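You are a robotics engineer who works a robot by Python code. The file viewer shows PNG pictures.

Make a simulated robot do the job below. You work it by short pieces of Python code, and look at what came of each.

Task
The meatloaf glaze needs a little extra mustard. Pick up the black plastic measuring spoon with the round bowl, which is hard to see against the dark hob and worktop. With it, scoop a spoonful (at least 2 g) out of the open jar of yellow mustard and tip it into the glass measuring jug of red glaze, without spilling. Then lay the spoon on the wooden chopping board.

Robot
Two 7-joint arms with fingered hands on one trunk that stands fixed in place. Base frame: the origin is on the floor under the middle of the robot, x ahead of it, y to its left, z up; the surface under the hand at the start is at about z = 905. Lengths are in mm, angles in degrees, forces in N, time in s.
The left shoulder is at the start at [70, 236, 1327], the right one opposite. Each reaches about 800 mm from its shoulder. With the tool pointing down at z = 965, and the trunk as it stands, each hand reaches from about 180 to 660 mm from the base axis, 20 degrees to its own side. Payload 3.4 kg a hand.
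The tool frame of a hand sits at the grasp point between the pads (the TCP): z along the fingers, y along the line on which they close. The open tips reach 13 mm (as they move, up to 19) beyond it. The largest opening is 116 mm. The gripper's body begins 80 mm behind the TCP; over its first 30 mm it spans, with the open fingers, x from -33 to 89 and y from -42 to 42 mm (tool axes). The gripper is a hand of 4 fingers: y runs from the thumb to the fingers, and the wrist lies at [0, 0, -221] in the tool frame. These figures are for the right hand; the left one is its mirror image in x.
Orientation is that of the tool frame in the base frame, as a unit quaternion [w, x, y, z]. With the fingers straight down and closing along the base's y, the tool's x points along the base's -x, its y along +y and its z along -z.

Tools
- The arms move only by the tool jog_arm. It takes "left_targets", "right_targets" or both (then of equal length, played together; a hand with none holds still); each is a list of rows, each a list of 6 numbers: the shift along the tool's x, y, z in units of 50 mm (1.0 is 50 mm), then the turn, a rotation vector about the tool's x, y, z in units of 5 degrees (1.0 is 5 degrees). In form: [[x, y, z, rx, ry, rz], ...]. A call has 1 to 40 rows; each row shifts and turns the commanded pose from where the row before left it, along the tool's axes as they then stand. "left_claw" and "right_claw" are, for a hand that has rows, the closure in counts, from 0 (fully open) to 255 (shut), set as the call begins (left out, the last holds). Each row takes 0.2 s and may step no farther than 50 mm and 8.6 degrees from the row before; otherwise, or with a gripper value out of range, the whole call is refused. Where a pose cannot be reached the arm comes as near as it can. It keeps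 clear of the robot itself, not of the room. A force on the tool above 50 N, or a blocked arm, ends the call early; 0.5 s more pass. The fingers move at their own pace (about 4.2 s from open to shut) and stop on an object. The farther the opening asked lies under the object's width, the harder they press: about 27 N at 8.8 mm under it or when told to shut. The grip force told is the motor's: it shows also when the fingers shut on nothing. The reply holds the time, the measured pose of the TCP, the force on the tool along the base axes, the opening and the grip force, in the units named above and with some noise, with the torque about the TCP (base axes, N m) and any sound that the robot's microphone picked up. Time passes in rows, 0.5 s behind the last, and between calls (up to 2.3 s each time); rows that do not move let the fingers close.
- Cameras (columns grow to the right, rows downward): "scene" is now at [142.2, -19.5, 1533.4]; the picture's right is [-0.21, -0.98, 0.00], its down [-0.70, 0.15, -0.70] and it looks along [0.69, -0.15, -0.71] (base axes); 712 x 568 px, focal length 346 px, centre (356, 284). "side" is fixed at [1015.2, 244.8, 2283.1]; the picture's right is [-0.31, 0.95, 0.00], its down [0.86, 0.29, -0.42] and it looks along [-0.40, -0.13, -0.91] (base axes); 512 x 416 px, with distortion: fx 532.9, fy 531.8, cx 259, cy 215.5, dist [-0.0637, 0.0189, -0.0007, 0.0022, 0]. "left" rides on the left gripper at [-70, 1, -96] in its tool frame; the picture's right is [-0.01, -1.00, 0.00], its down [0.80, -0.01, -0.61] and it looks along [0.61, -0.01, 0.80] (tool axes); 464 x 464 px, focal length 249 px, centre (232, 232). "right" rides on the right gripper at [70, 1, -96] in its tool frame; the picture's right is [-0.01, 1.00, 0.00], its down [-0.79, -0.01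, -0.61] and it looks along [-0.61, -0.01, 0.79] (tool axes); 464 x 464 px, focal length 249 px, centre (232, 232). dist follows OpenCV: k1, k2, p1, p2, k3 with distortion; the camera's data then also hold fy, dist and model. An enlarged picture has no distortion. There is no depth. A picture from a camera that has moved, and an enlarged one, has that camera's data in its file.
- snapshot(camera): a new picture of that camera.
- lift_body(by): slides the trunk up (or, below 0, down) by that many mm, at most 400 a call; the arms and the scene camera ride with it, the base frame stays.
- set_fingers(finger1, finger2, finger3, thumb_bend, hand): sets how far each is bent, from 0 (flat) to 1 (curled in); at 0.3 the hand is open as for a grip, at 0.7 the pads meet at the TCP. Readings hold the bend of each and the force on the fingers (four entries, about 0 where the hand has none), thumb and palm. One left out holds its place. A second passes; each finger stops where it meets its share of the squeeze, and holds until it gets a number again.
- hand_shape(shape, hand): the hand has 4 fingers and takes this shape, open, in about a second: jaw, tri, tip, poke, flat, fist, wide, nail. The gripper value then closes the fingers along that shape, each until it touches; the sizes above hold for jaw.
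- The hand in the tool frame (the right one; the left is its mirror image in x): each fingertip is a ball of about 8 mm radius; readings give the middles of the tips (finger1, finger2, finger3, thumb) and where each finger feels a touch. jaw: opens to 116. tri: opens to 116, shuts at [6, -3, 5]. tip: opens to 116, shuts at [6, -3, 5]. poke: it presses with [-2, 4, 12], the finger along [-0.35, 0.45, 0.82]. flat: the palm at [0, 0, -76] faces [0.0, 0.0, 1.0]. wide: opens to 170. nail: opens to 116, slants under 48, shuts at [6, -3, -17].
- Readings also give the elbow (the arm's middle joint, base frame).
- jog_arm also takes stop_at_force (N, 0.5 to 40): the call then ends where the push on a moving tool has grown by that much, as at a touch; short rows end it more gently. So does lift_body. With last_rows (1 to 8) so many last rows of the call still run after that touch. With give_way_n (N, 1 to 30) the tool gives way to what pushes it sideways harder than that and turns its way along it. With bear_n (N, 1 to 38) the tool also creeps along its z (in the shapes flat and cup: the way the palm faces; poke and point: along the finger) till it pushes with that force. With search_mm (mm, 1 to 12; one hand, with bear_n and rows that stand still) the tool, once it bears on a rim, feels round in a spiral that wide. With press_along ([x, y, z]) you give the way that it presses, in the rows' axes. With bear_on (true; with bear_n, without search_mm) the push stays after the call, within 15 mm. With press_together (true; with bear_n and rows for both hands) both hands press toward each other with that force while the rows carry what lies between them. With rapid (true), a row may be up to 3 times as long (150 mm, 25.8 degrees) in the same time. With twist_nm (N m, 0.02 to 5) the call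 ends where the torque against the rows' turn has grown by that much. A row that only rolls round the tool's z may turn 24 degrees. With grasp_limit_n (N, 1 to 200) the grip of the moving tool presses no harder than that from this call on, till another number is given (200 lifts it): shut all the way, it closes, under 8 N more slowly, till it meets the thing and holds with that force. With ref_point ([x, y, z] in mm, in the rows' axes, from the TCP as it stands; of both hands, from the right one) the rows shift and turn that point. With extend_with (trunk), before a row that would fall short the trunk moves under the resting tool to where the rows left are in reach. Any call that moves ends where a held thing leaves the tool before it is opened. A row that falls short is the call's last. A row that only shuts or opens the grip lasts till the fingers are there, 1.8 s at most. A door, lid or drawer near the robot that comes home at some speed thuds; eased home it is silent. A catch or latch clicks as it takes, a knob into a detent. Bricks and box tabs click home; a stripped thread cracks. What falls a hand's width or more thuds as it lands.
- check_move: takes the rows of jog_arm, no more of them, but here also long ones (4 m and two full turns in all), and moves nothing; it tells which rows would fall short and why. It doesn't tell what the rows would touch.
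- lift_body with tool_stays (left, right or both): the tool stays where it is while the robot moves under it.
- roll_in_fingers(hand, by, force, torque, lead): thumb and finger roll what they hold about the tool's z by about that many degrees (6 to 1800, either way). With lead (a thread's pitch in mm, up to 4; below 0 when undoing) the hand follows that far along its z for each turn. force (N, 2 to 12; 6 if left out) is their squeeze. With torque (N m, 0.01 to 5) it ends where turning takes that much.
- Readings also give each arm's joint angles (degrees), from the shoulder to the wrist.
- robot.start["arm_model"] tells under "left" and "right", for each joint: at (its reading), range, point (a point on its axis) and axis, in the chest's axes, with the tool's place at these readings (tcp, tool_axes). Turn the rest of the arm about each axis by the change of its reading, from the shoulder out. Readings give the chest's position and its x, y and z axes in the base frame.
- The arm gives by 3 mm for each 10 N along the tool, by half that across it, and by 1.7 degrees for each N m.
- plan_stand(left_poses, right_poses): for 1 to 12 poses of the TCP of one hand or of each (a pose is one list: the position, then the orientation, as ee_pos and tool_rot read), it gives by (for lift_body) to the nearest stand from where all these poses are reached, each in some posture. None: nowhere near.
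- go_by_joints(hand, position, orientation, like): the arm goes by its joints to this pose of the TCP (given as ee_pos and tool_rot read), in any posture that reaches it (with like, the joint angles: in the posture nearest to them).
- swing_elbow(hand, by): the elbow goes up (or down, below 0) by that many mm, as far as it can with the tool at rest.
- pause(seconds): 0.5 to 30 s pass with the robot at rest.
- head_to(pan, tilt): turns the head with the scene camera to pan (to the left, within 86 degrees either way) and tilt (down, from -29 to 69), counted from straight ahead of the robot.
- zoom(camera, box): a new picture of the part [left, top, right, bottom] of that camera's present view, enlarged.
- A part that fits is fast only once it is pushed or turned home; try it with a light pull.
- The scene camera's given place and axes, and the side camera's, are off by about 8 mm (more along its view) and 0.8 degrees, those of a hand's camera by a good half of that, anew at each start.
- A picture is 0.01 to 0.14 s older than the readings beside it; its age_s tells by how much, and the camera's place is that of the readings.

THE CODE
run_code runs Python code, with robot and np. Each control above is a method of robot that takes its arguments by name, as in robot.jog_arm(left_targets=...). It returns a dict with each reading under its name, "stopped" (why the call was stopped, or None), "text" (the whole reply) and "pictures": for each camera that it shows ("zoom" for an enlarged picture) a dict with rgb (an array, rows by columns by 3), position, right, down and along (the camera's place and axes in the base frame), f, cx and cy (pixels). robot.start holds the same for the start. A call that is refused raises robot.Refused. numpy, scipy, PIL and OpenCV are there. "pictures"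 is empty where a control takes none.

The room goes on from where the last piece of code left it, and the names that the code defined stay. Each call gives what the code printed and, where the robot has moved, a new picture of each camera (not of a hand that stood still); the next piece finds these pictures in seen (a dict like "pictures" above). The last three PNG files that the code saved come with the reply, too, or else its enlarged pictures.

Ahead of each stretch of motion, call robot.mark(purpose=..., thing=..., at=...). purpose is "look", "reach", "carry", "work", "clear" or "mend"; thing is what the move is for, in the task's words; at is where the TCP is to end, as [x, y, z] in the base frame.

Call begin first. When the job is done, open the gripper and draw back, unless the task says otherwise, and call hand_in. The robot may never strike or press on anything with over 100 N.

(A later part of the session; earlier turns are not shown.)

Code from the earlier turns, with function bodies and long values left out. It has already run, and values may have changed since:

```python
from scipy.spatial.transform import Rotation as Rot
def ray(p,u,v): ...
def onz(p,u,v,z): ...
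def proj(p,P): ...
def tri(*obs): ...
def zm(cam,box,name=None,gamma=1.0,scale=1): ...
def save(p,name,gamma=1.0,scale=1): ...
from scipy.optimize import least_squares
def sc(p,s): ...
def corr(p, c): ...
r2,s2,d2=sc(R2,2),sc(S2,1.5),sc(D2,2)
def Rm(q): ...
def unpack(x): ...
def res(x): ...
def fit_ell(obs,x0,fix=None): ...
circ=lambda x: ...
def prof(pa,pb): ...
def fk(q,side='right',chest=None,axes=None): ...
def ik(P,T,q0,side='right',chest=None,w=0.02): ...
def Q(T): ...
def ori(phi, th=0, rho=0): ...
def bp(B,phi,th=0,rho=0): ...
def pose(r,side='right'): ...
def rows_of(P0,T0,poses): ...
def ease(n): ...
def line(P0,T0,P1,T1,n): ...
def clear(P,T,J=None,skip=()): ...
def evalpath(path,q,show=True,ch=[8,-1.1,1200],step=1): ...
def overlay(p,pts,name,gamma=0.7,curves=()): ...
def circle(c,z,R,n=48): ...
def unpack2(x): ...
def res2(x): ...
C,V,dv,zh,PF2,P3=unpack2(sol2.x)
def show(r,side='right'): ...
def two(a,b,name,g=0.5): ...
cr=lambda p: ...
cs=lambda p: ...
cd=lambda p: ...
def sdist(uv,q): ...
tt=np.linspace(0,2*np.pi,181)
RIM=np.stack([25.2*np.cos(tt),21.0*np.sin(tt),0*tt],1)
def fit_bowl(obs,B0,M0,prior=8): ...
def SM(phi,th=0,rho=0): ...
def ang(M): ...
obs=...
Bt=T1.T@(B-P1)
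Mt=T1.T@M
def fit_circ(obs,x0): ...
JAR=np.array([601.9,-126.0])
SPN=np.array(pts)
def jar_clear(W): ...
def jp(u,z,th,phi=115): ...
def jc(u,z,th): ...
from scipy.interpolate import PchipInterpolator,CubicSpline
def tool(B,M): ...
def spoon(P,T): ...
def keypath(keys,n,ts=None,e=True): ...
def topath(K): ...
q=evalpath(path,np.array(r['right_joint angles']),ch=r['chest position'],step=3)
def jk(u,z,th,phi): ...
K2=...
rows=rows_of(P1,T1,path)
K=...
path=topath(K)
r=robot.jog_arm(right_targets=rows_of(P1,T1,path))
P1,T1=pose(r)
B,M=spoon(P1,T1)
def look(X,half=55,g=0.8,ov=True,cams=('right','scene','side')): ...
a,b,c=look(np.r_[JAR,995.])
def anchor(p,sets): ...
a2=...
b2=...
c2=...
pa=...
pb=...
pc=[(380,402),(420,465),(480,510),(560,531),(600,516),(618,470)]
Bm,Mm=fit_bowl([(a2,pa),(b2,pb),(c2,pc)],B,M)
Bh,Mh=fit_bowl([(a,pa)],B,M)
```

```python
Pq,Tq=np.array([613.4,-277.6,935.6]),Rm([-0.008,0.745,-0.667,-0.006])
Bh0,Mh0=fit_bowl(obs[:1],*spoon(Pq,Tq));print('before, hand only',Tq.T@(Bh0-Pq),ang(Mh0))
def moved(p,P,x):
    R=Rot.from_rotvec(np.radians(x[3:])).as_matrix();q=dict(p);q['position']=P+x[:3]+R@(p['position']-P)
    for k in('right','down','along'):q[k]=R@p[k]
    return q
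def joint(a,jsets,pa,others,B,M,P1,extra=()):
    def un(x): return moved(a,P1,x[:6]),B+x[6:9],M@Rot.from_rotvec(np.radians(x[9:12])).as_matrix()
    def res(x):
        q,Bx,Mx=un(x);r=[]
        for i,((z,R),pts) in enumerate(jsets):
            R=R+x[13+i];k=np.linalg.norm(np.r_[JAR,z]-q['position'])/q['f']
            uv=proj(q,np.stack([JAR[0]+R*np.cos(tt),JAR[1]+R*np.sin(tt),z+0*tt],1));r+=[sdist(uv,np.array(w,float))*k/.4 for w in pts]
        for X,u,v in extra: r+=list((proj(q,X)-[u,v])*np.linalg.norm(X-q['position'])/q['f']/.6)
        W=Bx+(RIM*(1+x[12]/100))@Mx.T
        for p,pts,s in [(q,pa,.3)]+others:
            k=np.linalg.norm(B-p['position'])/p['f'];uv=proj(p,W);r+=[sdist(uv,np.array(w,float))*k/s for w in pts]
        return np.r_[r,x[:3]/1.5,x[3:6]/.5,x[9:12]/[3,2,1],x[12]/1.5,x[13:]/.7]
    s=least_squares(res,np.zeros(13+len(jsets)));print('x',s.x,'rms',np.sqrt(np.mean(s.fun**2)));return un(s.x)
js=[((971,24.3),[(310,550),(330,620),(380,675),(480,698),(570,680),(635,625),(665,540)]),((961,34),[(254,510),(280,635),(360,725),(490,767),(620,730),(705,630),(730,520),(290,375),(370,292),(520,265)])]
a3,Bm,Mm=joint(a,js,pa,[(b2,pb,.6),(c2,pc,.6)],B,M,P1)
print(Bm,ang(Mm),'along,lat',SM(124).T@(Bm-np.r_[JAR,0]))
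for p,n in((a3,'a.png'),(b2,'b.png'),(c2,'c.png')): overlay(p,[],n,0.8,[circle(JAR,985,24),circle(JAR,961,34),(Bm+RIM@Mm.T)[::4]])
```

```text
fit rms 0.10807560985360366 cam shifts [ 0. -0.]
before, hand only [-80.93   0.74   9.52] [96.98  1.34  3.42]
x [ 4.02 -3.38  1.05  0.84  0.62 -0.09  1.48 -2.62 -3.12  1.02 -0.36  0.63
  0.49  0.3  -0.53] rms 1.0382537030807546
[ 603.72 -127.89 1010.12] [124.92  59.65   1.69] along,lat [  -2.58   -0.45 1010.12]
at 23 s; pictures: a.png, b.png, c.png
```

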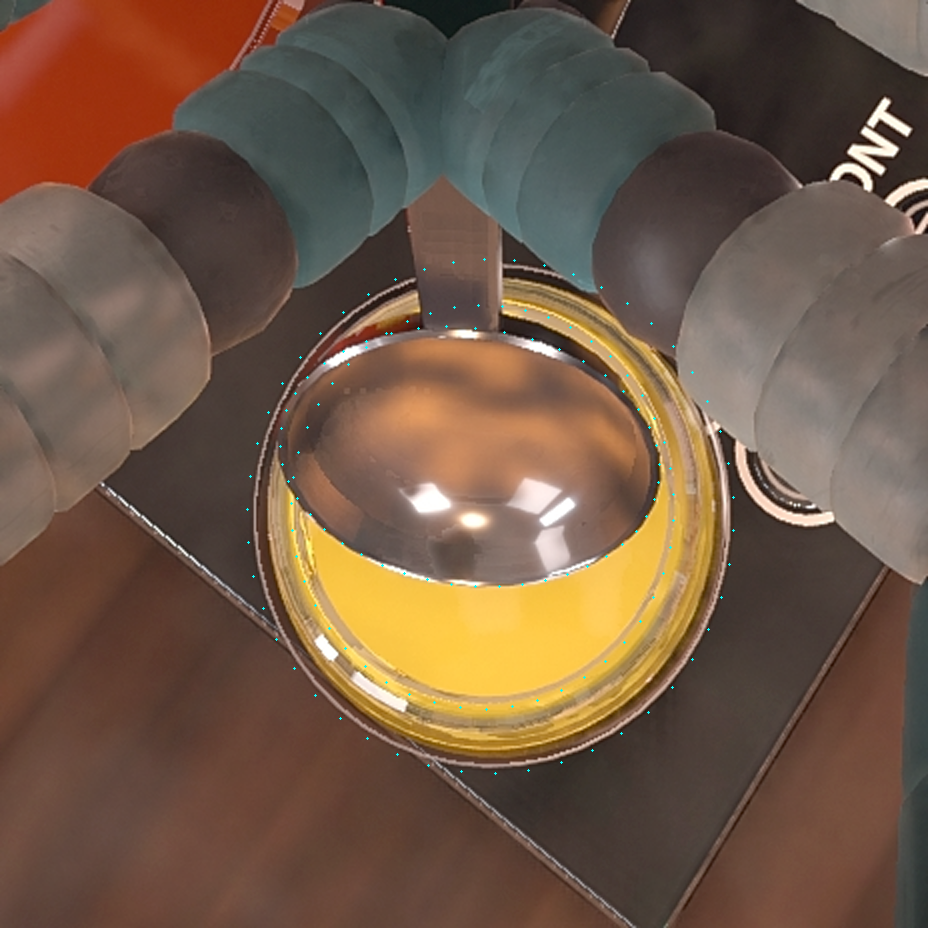

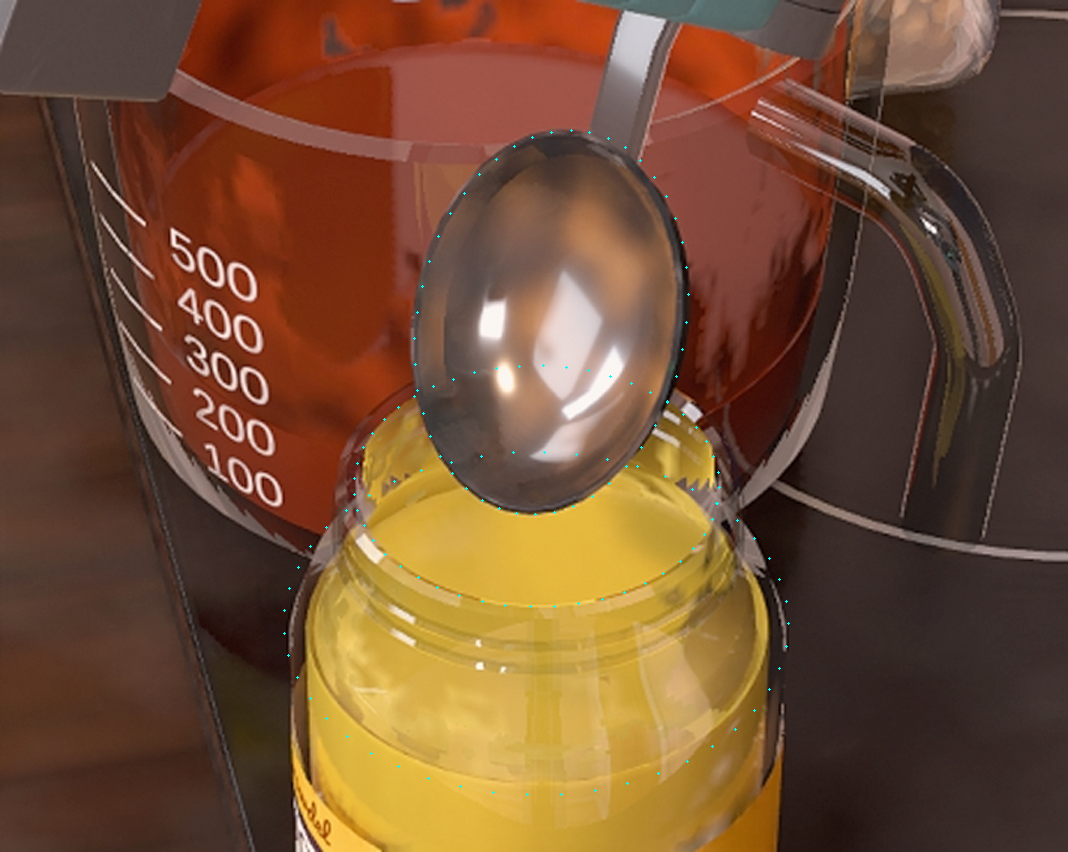

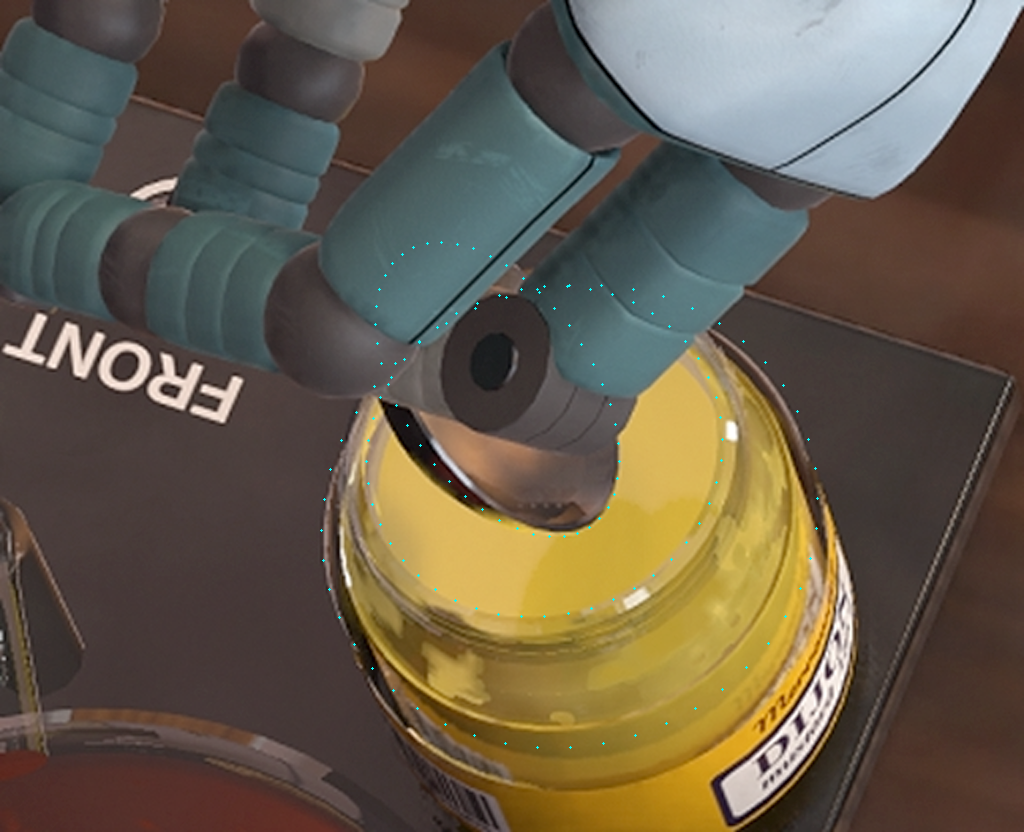

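```python
E2=sc(zm('right',[180,50,265,135]),2)
Bm=Bm+SM(124)@[0,-0.35,0]
Bt0,Mt0=Bt.copy(),Mt.copy()
Bt=T1.T@(Bm-P1);Mt=T1.T@Mm;print(Bt)
def jk(u,z,th,phi=124): B,M=jp(u,z,th,phi);return np.r_[B,phi,th,0]
K=keypath([np.r_[Bm,ang(Mm)],jk(-0.3,998,60.5),jk(0.5,985,61),jk(1,970,62),jk(3,955,62),jk(6,949,60),jk(9.5,947.5,56.5)],18)
cl=[round(jar_clear(k[:3]+SPN@SM(*k[3:]).T),1) for k in K];print(cl);assert min(cl)>2.3
path=topath(K)
robot.mark(purpose='work',thing='open jar of yellow mustard',at=[float(v) for v in path[-1][0]])
r=robot.jog_arm(right_targets=rows_of(P1,T1,path),stop_at_force=3);show(r)
P1,T1=pose(r);B,M=spoon(P1,T1);print(B,ang(M),K[-1])
a,b,c=look(np.r_[JAR,975.])
```

```text
[-83.55   0.21  14.56]
[11.2, 10.2, 8.6, 6.8, 5.1, 4.0, 3.1, 3.0, 3.0, 3.1, 3.7, 5.5, 7.5, 7.0, 6.3, 5.8, 5.5, 5.5]
stopped: None t 27.3
  ee_pos [615.6, -148.3, 1022.5]
  tool_rot [0.19, 0.787, -0.407, 0.424]
  force [-0.7, -0.6, 0.1]
  mean force None
  torque [-0.03, 0.02, -0.02]
  grip_width 0.1
  grasp_force 7.0
  bend [0.72, 0.72, 0.71, 0.68]
  finger forces [7.3, 0.1, 0.1, 0.0, 7.3, 0.0]
  fingertips [[19.5, 5.9, 2.0], [-19.7, 4.5, 0.8], [-19.3, -7.0, 2.6], [19.0, -7.5, 4.2]]
  touch [[22.2, 3.3, 8.8], None, None, [22.2, -6.0, 10.6]]
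  joint angles [96.0, 10.5, -108.1, 76.5, -129.4, 100.9, 30.5]
  elbow [343.9, -257.5, 1224.1]
  chest [3.9, 2.0, 1204.3]
[ 597.01 -117.77  945.59] [124.01  56.67   0.28] [ 596.59 -118.12  947.5   124.     56.5     0.  ]
at 27 s; pictures: scene, right, side, a.png, b.png, c.png
```

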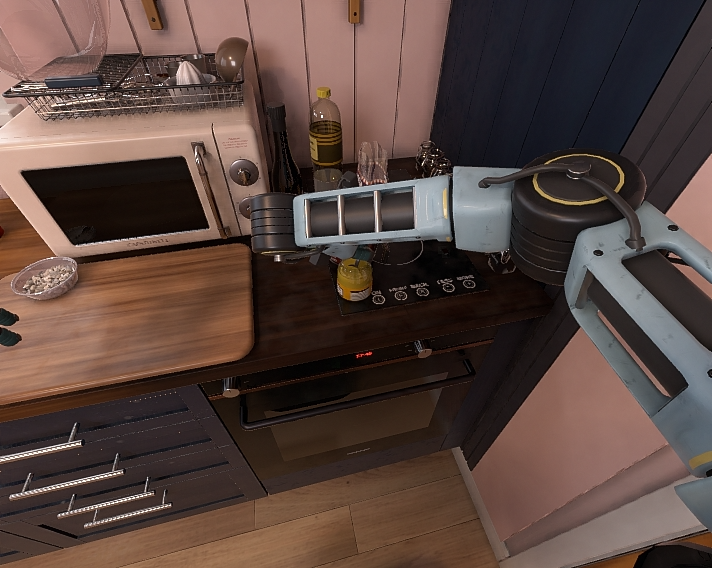

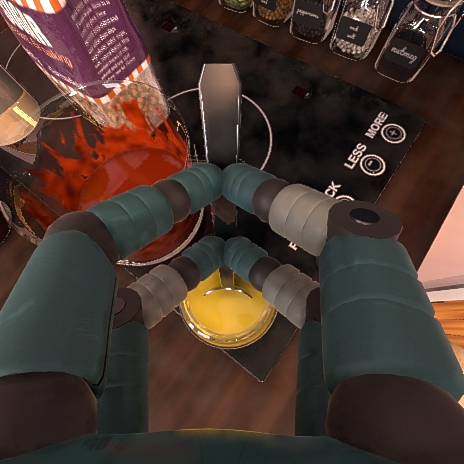

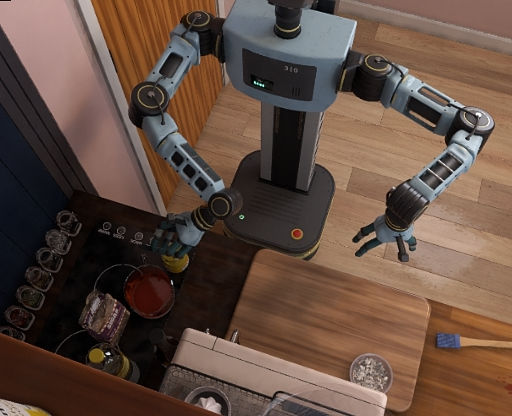

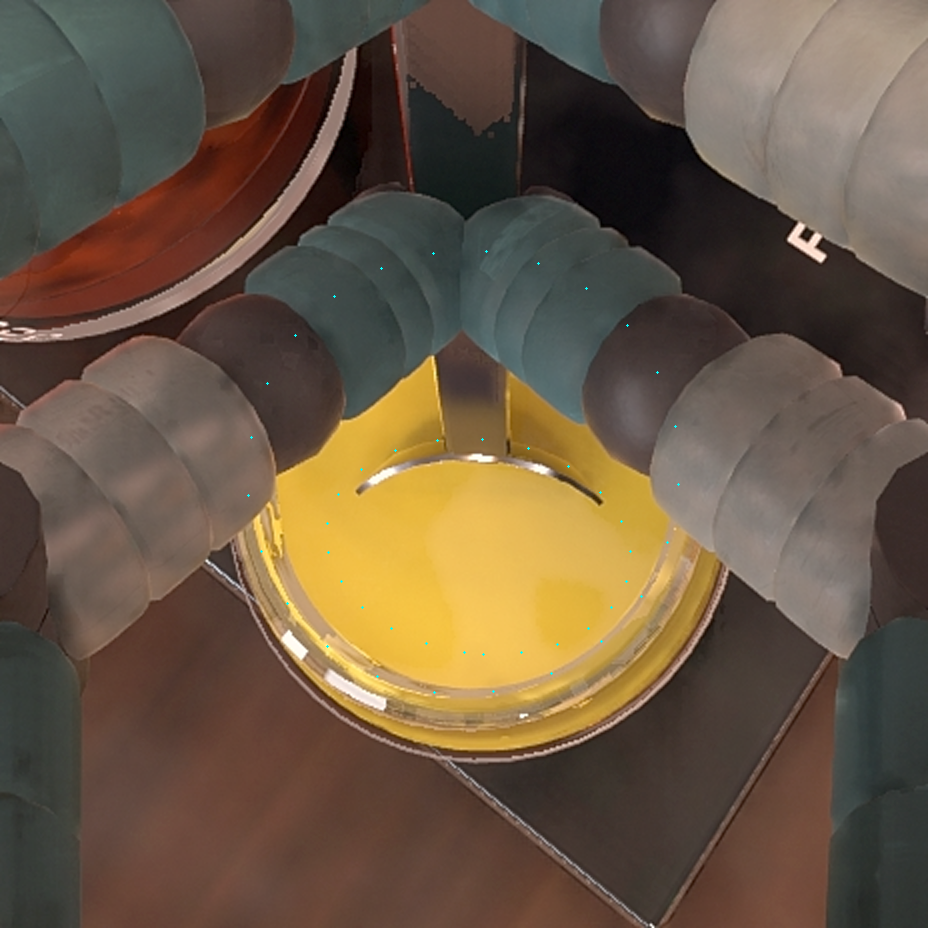

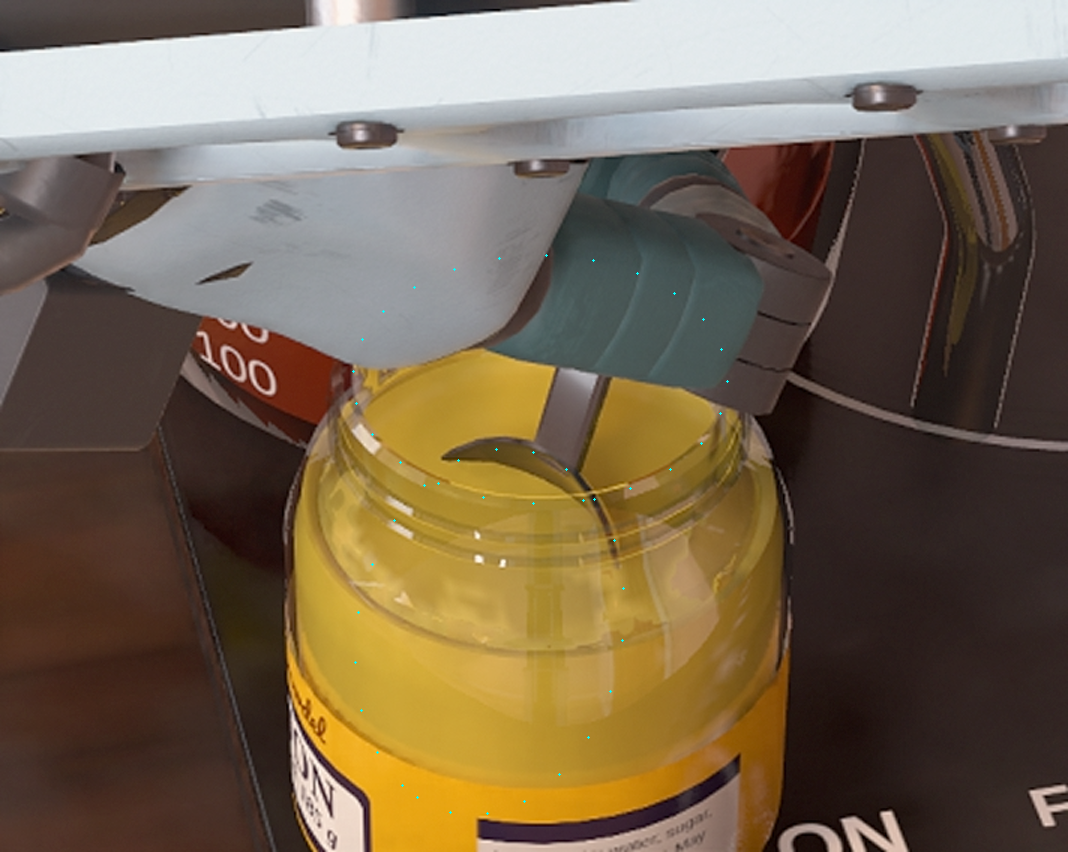

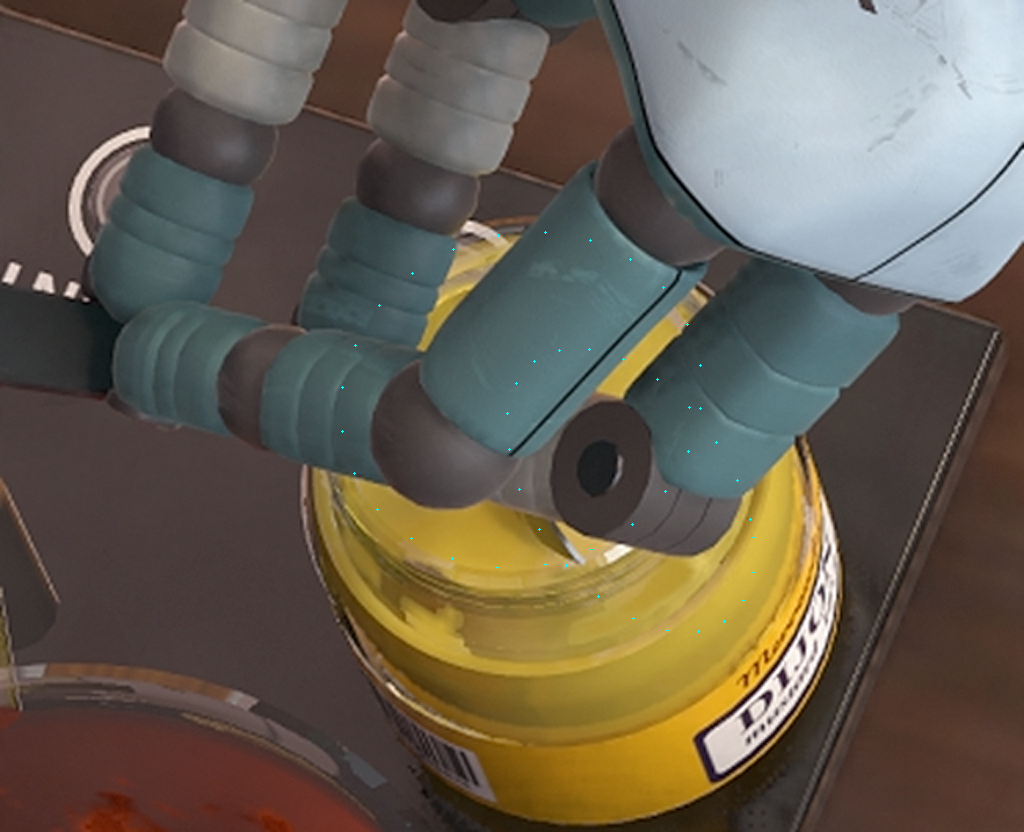

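```python
K=keypath([np.r_[B,ang(M)],jk(10.5,952,51),jk(9,958,46.5),jk(6.5,964,43.5),jk(4,968,42),jk(1.5,972,41),jk(0,976,39.5),jk(0,980,37.5),jk(-.5,984,34,123.5),jk(-2,988,28.5,122),jk(-2.5,992,20,119.5),jk(-2,997,10,116),jk(0,1005,0,110)],16)
cl=[round(jar_clear(k[:3]+SPN@SM(*k[3:]).T),1) for k in K];print(cl);assert min(cl)>2.6
path=topath(K);rows=rows_of(P1,T1,path);print(np.linalg.norm(np.array(rows)[:,3:],axis=1).max()*5)
ck=robot.check_move(right_targets=rows)['text'];print(ck);assert ck.startswith('every row')
robot.mark(purpose='work',thing='spoonful of mustard',at=[float(v) for v in path[-1][0]])
r=robot.jog_arm(right_targets=rows);show(r)
P1,T1=pose(r);B,M=spoon(P1,T1);print(B,ang(M),K[-1])
a,b,c=look(np.r_[JAR,990.],ov=False)
```

```text
[4.3, 4.5, 4.5, 4.1, 4.4, 2.9, 3.0, 3.0, 3.5, 2.8, 3.6, 6.4, 9.1, 12.0, 13.4, 14.0]
6.606967119443636
every row is in reach
right fingertips at the last pose, as now bent (base frame): [[630.0, -226.0, 1014.0], [618.0, -190.0, 1016.0], [629.0, -186.0, 1016.0], [642.0, -221.0, 1014.0]]
stopped: None t 31.0
  ee_pos [628.7, -206.0, 1016.9]
  tool_rot [-0.036, 0.815, -0.578, 0.007]
  force [0.4, 0.6, -0.3]
  mean force None
  torque [-0.02, 0.01, -0.01]
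  grip_width 0.1
  grasp_force 8.0
  bend [0.72, 0.72, 0.71, 0.68]
  finger forces [7.8, 0.0, 0.0, 0.1, 7.8, 0.0]
  fingertips [[19.5, 5.9, 2.0], [-19.7, 4.5, 0.8], [-19.3, -7.0, 2.6], [19.0, -7.5, 4.2]]
  touch [[21.7, 4.2, 9.0], None, None, [21.9, -5.5, 9.9]]
  joint angles [90.4, 24.9, -82.7, 51.4, -93.2, 91.9, 7.0]
  elbow [329.9, -324.2, 1210.5]
  chest [3.6, 0.2, 1203.3]
[ 601.57 -126.55 1004.89] [110.    -0.28   0.14] [ 601.9 -126.  1005.   110.    -0.     0. ]
at 31 s; pictures: scene, right, side, a.png, b.png, c.png
```

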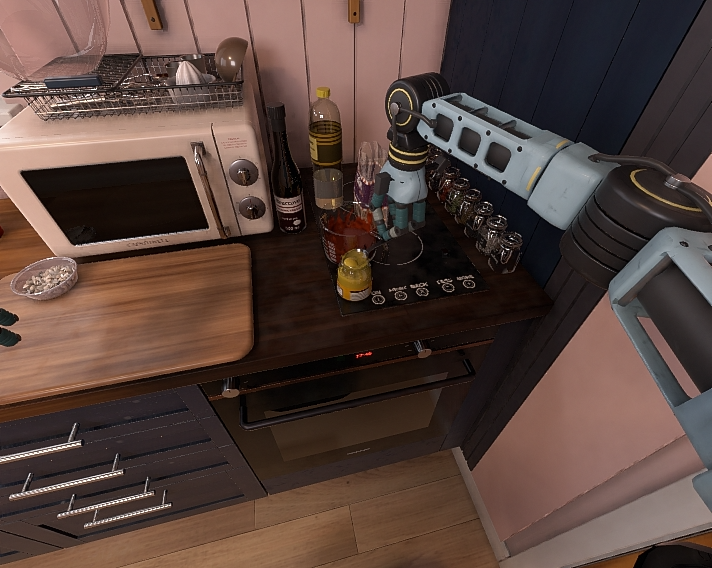

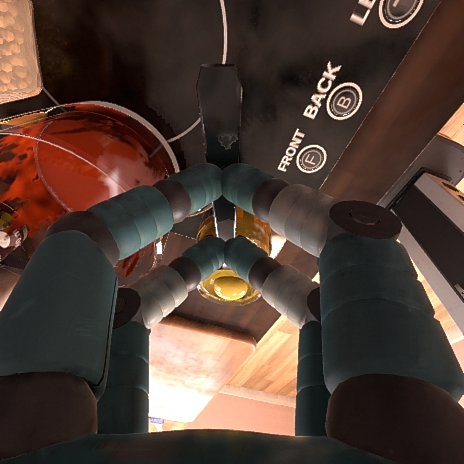

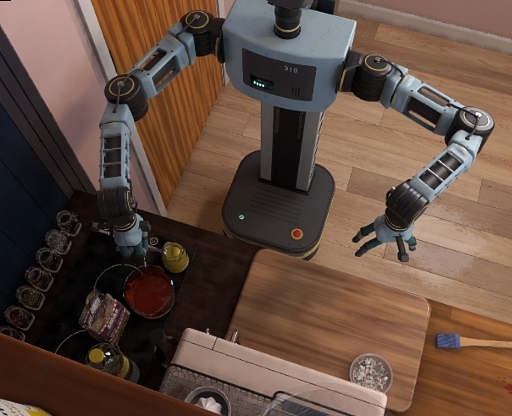

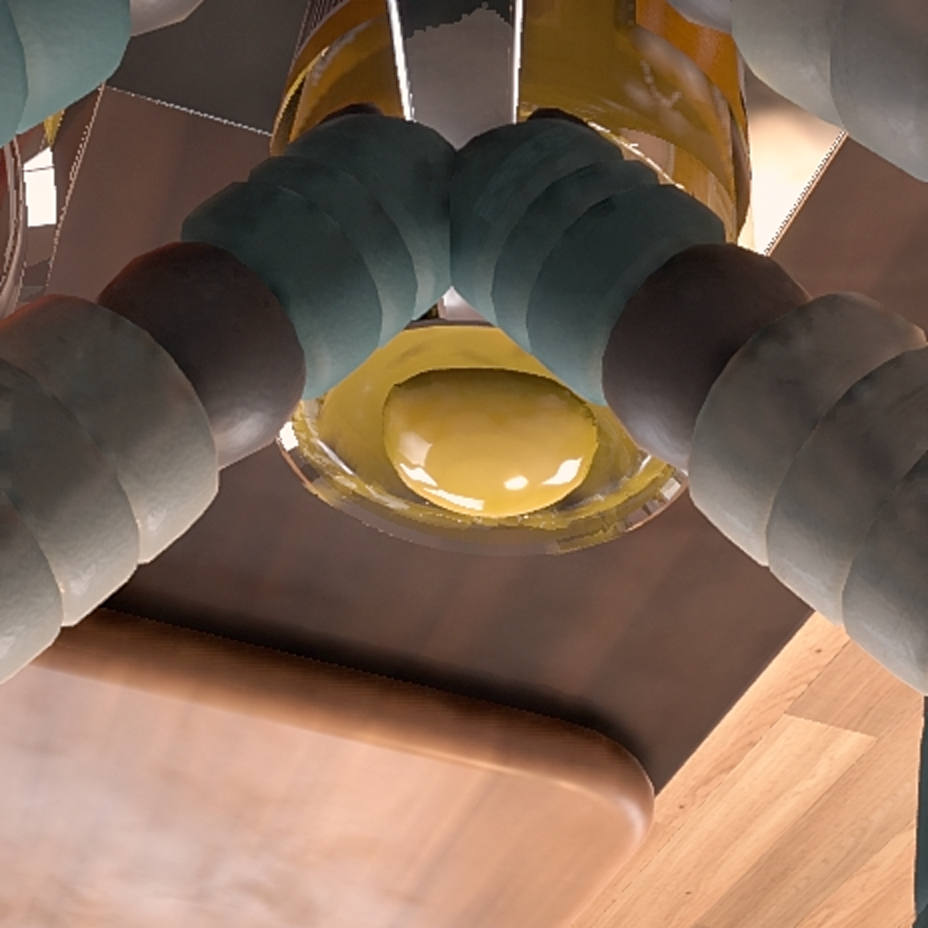

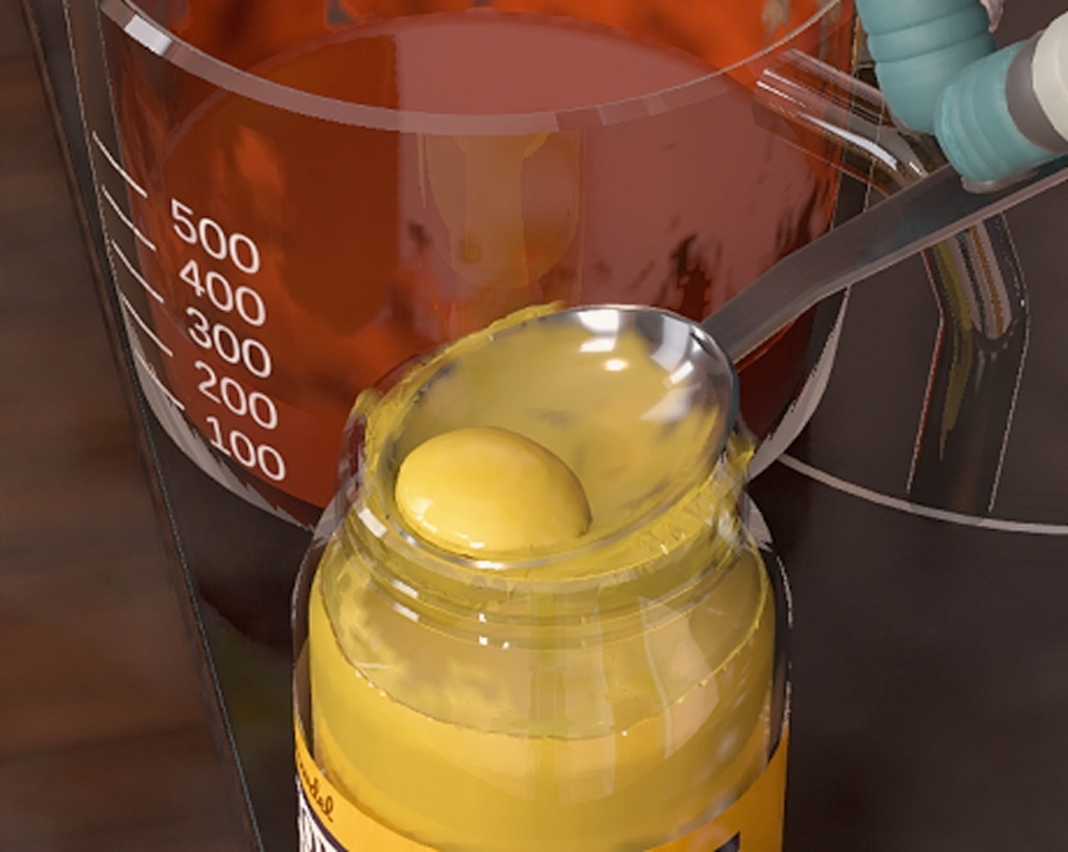

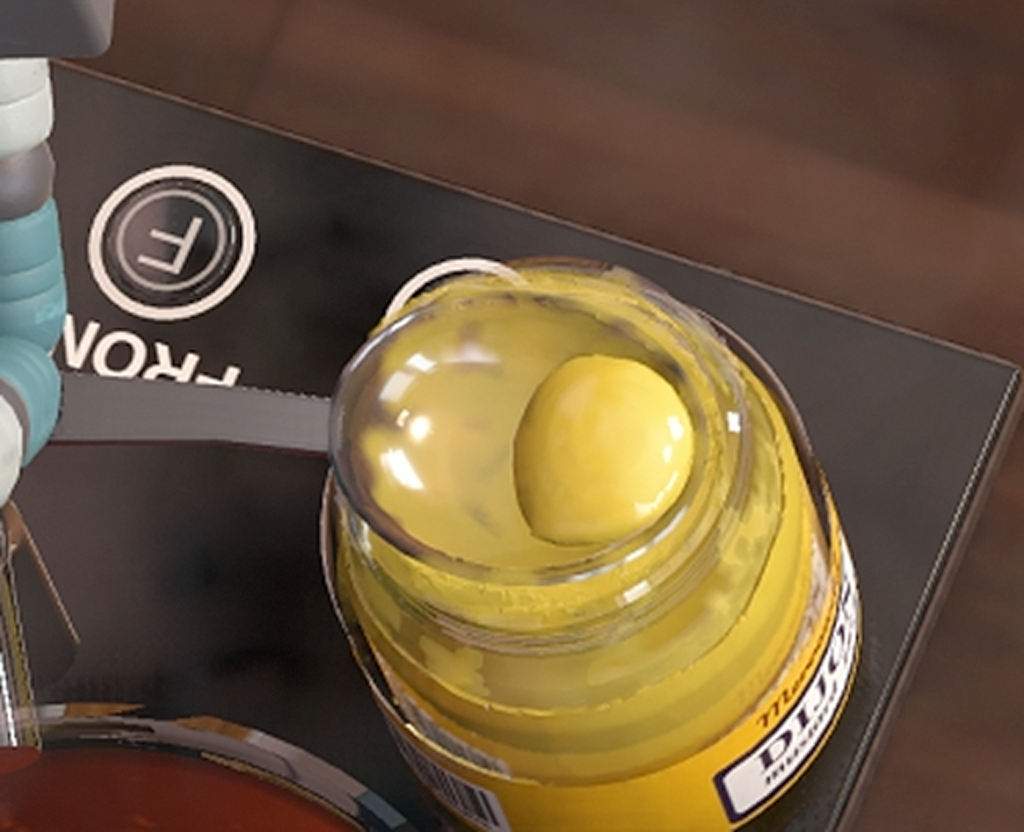

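```python
pb=[(738,385),(722,340),(670,312),(610,304),(540,315),(460,352),(395,410),(368,475),(385,525),(440,557),(510,564),(590,545),(660,508),(720,450)]
pc=[(329,435),(345,368),(400,315),(480,291),(560,296),(650,335),(705,400),(712,460),(680,530),(620,570),(540,585),(450,568),(370,522)]
pa=[(420,321),(480,320)]
b2=anchor(b,[((961,34),[(293,600),(791,610)]),((961,31.35),[(335,660),(420,715),(540,740),(660,715),(740,655)])])
c2=dict(c);c2['position']=c['position']+[-.26,-.62,.26]
Bm,Mm=fit_bowl([(b2,pb),(c2,pc)],B-[0,0,18],SM(110,12,0),prior=10);print(Bm,ang(Mm),T1.T@(Bm-P1))
print('clear',jar_clear(Bm+SPN@Mm.T),'along/lat',SM(110).T@(Bm-np.r_[JAR,0]))
for p,n in((a,'a.png'),(b2,'b.png')): overlay(p,[],n,0.8,[circle(JAR,985,24),(Bm+RIM@Mm.T)[::4]])
X,_=tri((b2,493,492),(c2,604,450),(a,490,442));print('blob',X,Mm.T@(X-Bm),_)
for p,w,h in((a,213,148),(b2,197,128),(c2,178,192)): k=np.linalg.norm(X-p['position'])/p['f'];print(w*k,h*k)
save(sc(zm('scene',[345,200,435,275]),1.5),'c.png',0.6)
```

```text
anchor [-2.07  0.21 -2.3 ] 0.3884093092733297
fit rms 0.2093287469871646 cam shifts [-0.44  0.48 -0.62  0.1 ]
[ 602.21 -128.3   986.06] [104.22  12.87  -0.4 ] [-81.12   1.44  33.28]
clear 0.20638544484963983 along/lat [ -2.27   0.49 986.06]
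blob [ 598.37 -119.15  980.07] [10.9   1.51 -3.65] [0.3, 0.7, 0.7]
27.573534616890868 19.15907569624342
25.750885292876948 16.73153968268147
24.19729269359066 26.100450545895544
at 31 s; pictures: a.png, b.png, c.png
```

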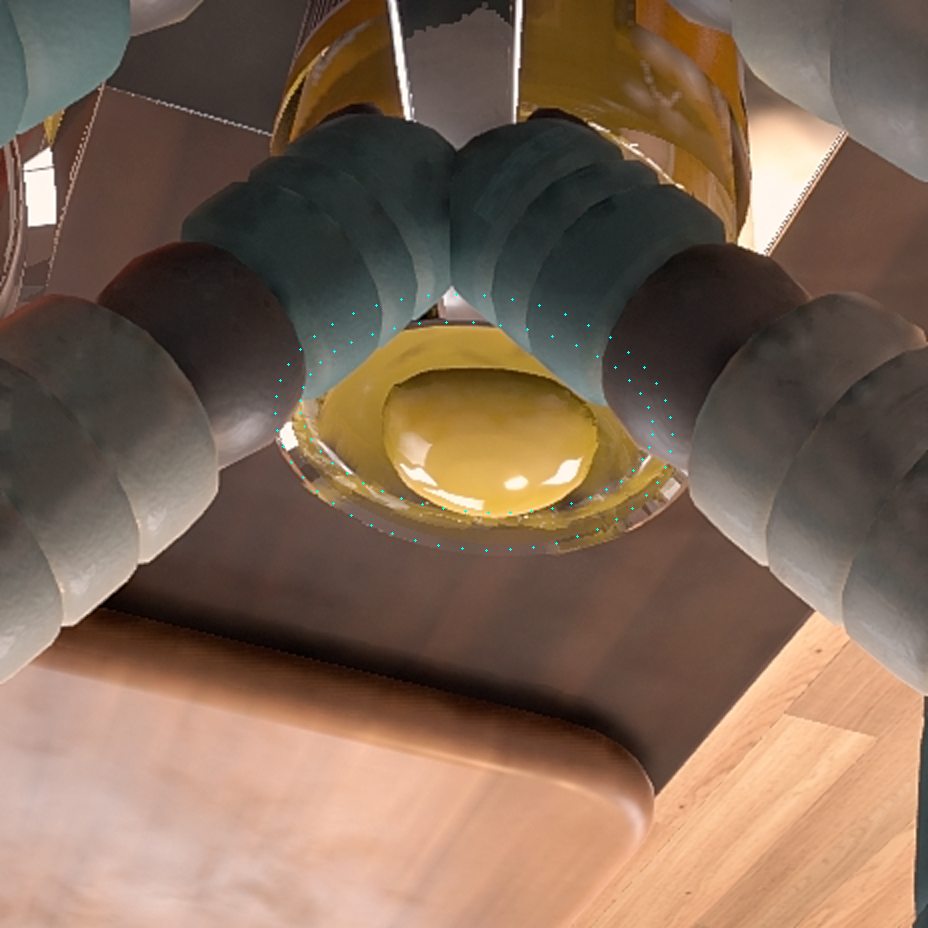

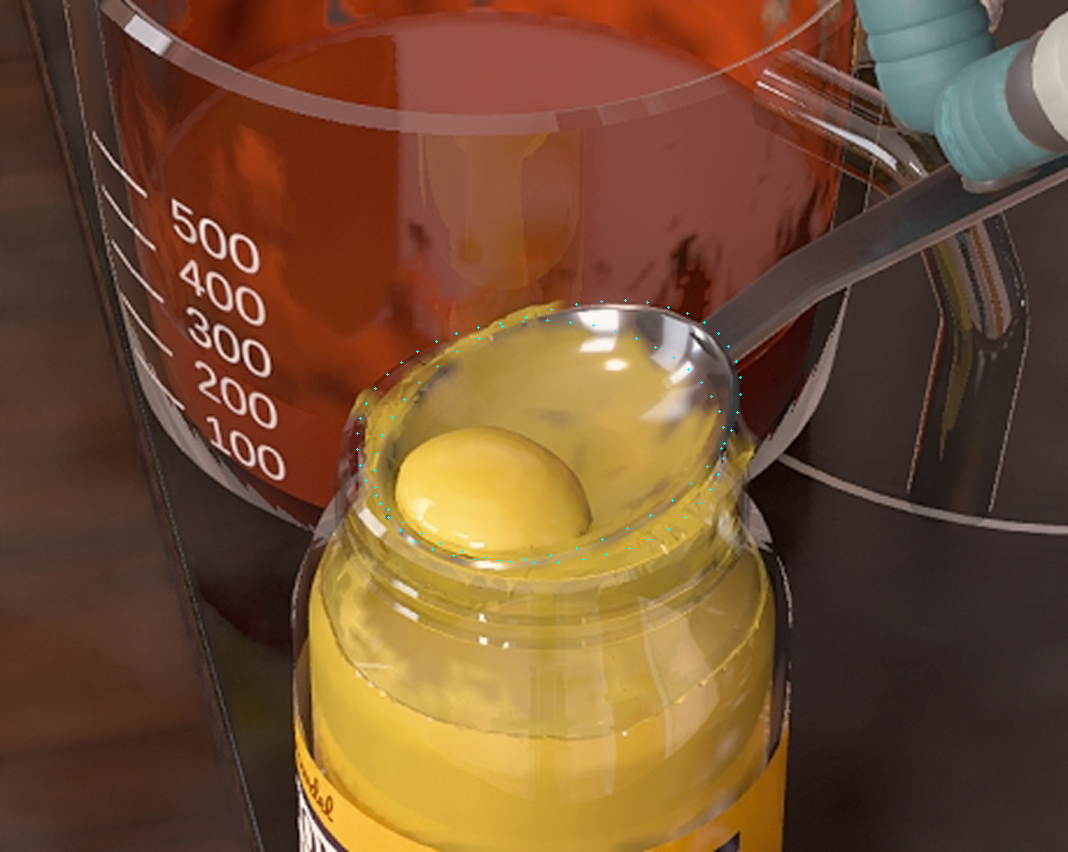

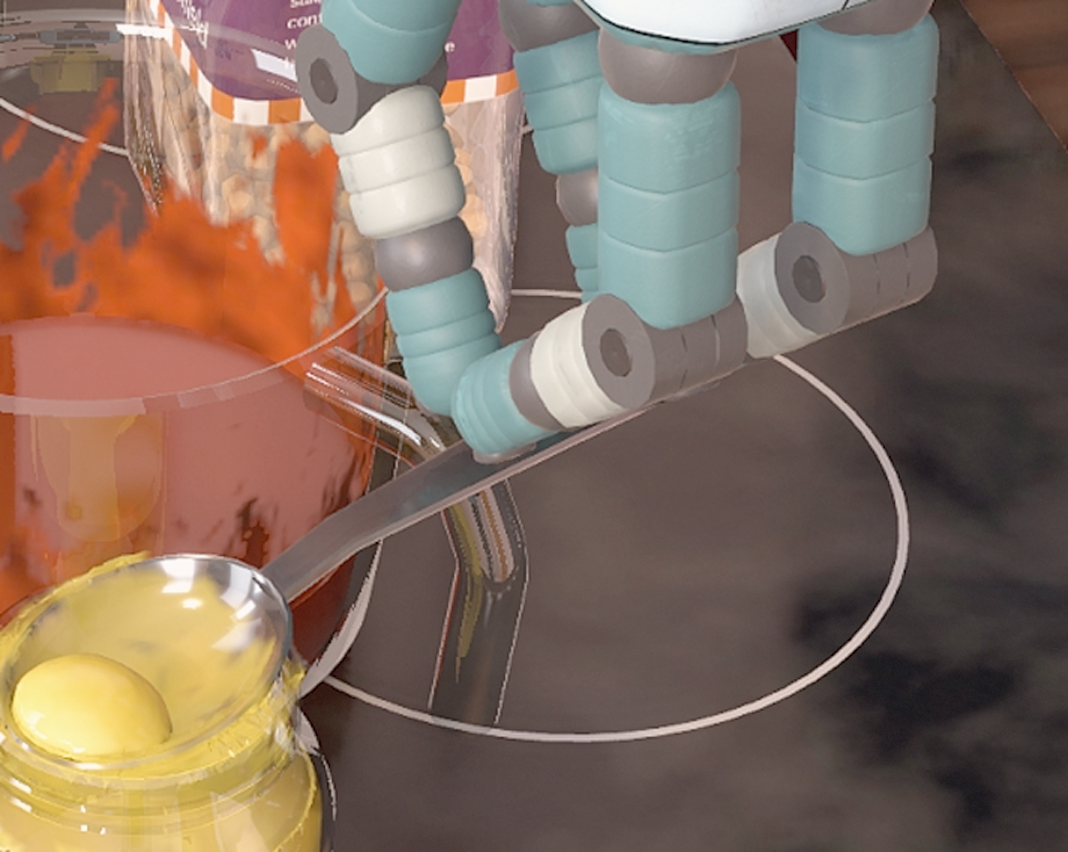

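```python
n=Mm[:,2];xd=-T1[:,0];xd=xd-n*(xd@n);xd/=np.linalg.norm(xd);Mm=np.stack([xd,np.cross(n,xd),n],1);print(ang(Mm))
Bt=T1.T@(Bm-P1);Mt=T1.T@Mm
A2=sc(zm('right',[185,240,270,325]),2);E3=sc(zm('right',[180,50,265,135]),2)
e=ang(Mm)
K=keypath([np.r_[Bm,e],np.r_[Bm+[0,0,8],e+[-1,0,0]],[603,-128,1006,102,8,0]],8)
print([round(jar_clear(k[:3]+SPN@SM(*k[3:]).T),1) for k in K])
path=topath(K);rows=rows_of(P1,T1,path)
evalpath(path,np.array(r['right_joint angles']),ch=r['chest position'],step=4)
ck=robot.check_move(right_targets=rows)['text'];assert ck.startswith('every row'),ck
robot.mark(purpose='carry',thing='spoonful of mustard',at=[float(v) for v in path[-1][0]])
r=robot.jog_arm(right_targets=rows);show(r)
P1,T1=pose(r);B,M=spoon(P1,T1);print(B,ang(M))
a,b,c=look(np.r_[JAR,995.],half=45,ov=False)
A3=sc(zm('right',[185,240,270,325]),2);E4=sc(zm('right',[180,50,265,135]),2)
```

```text
[109.57  12.85   0.79]
[1.3, 1.7, 3.3, 5.7, 9.0, 11.4, 13.2, 13.8]
   0 [ 629. -206. 1018.] tilt 4 [ 91.  23. -83.  49. -93.  92.   6.] 0.0 ('jugh2', 16.7) 550
   4 [ 624. -208. 1030.] tilt 5 [ 91.  25. -82.  51. -92.  93.  10.] 0.0 ('jugh2', 29.4) 546
   7 [ 619. -211. 1030.] tilt 8 [ 90.  28. -80.  54. -90.  92.  14.] 0.0 ('jugh2', 32.1) 540
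stopped: None t 33.2
  ee_pos [620.2, -210.6, 1029.7]
  tool_rot [-0.066, 0.774, -0.629, -0.018]
  force [0.1, -0.5, -0.1]
  mean force None
  torque [-0.01, -0.03, 0.0]
  grip_width 0.1
  grasp_force 7.4
  bend [0.72, 0.72, 0.71, 0.68]
  finger forces [7.6, 0.0, 0.0, 0.0, 7.6, 0.0]
  fingertips [[19.5, 5.9, 2.0], [-19.7, 4.5, 0.8], [-19.3, -7.0, 2.6], [19.0, -7.5, 4.2]]
  touch [[21.3, 4.1, 9.4], None, None, [22.3, -5.7, 10.9]]
  joint angles [90.2, 29.9, -80.2, 56.9, -90.4, 92.0, 15.3]
  elbow [321.0, -347.2, 1208.0]
  chest [3.6, 0.2, 1203.3]
[ 603.79 -127.89 1005.61] [102.06   8.21   0.01]
at 35 s; pictures: scene, right, side, a.png, b.png, c.png
```

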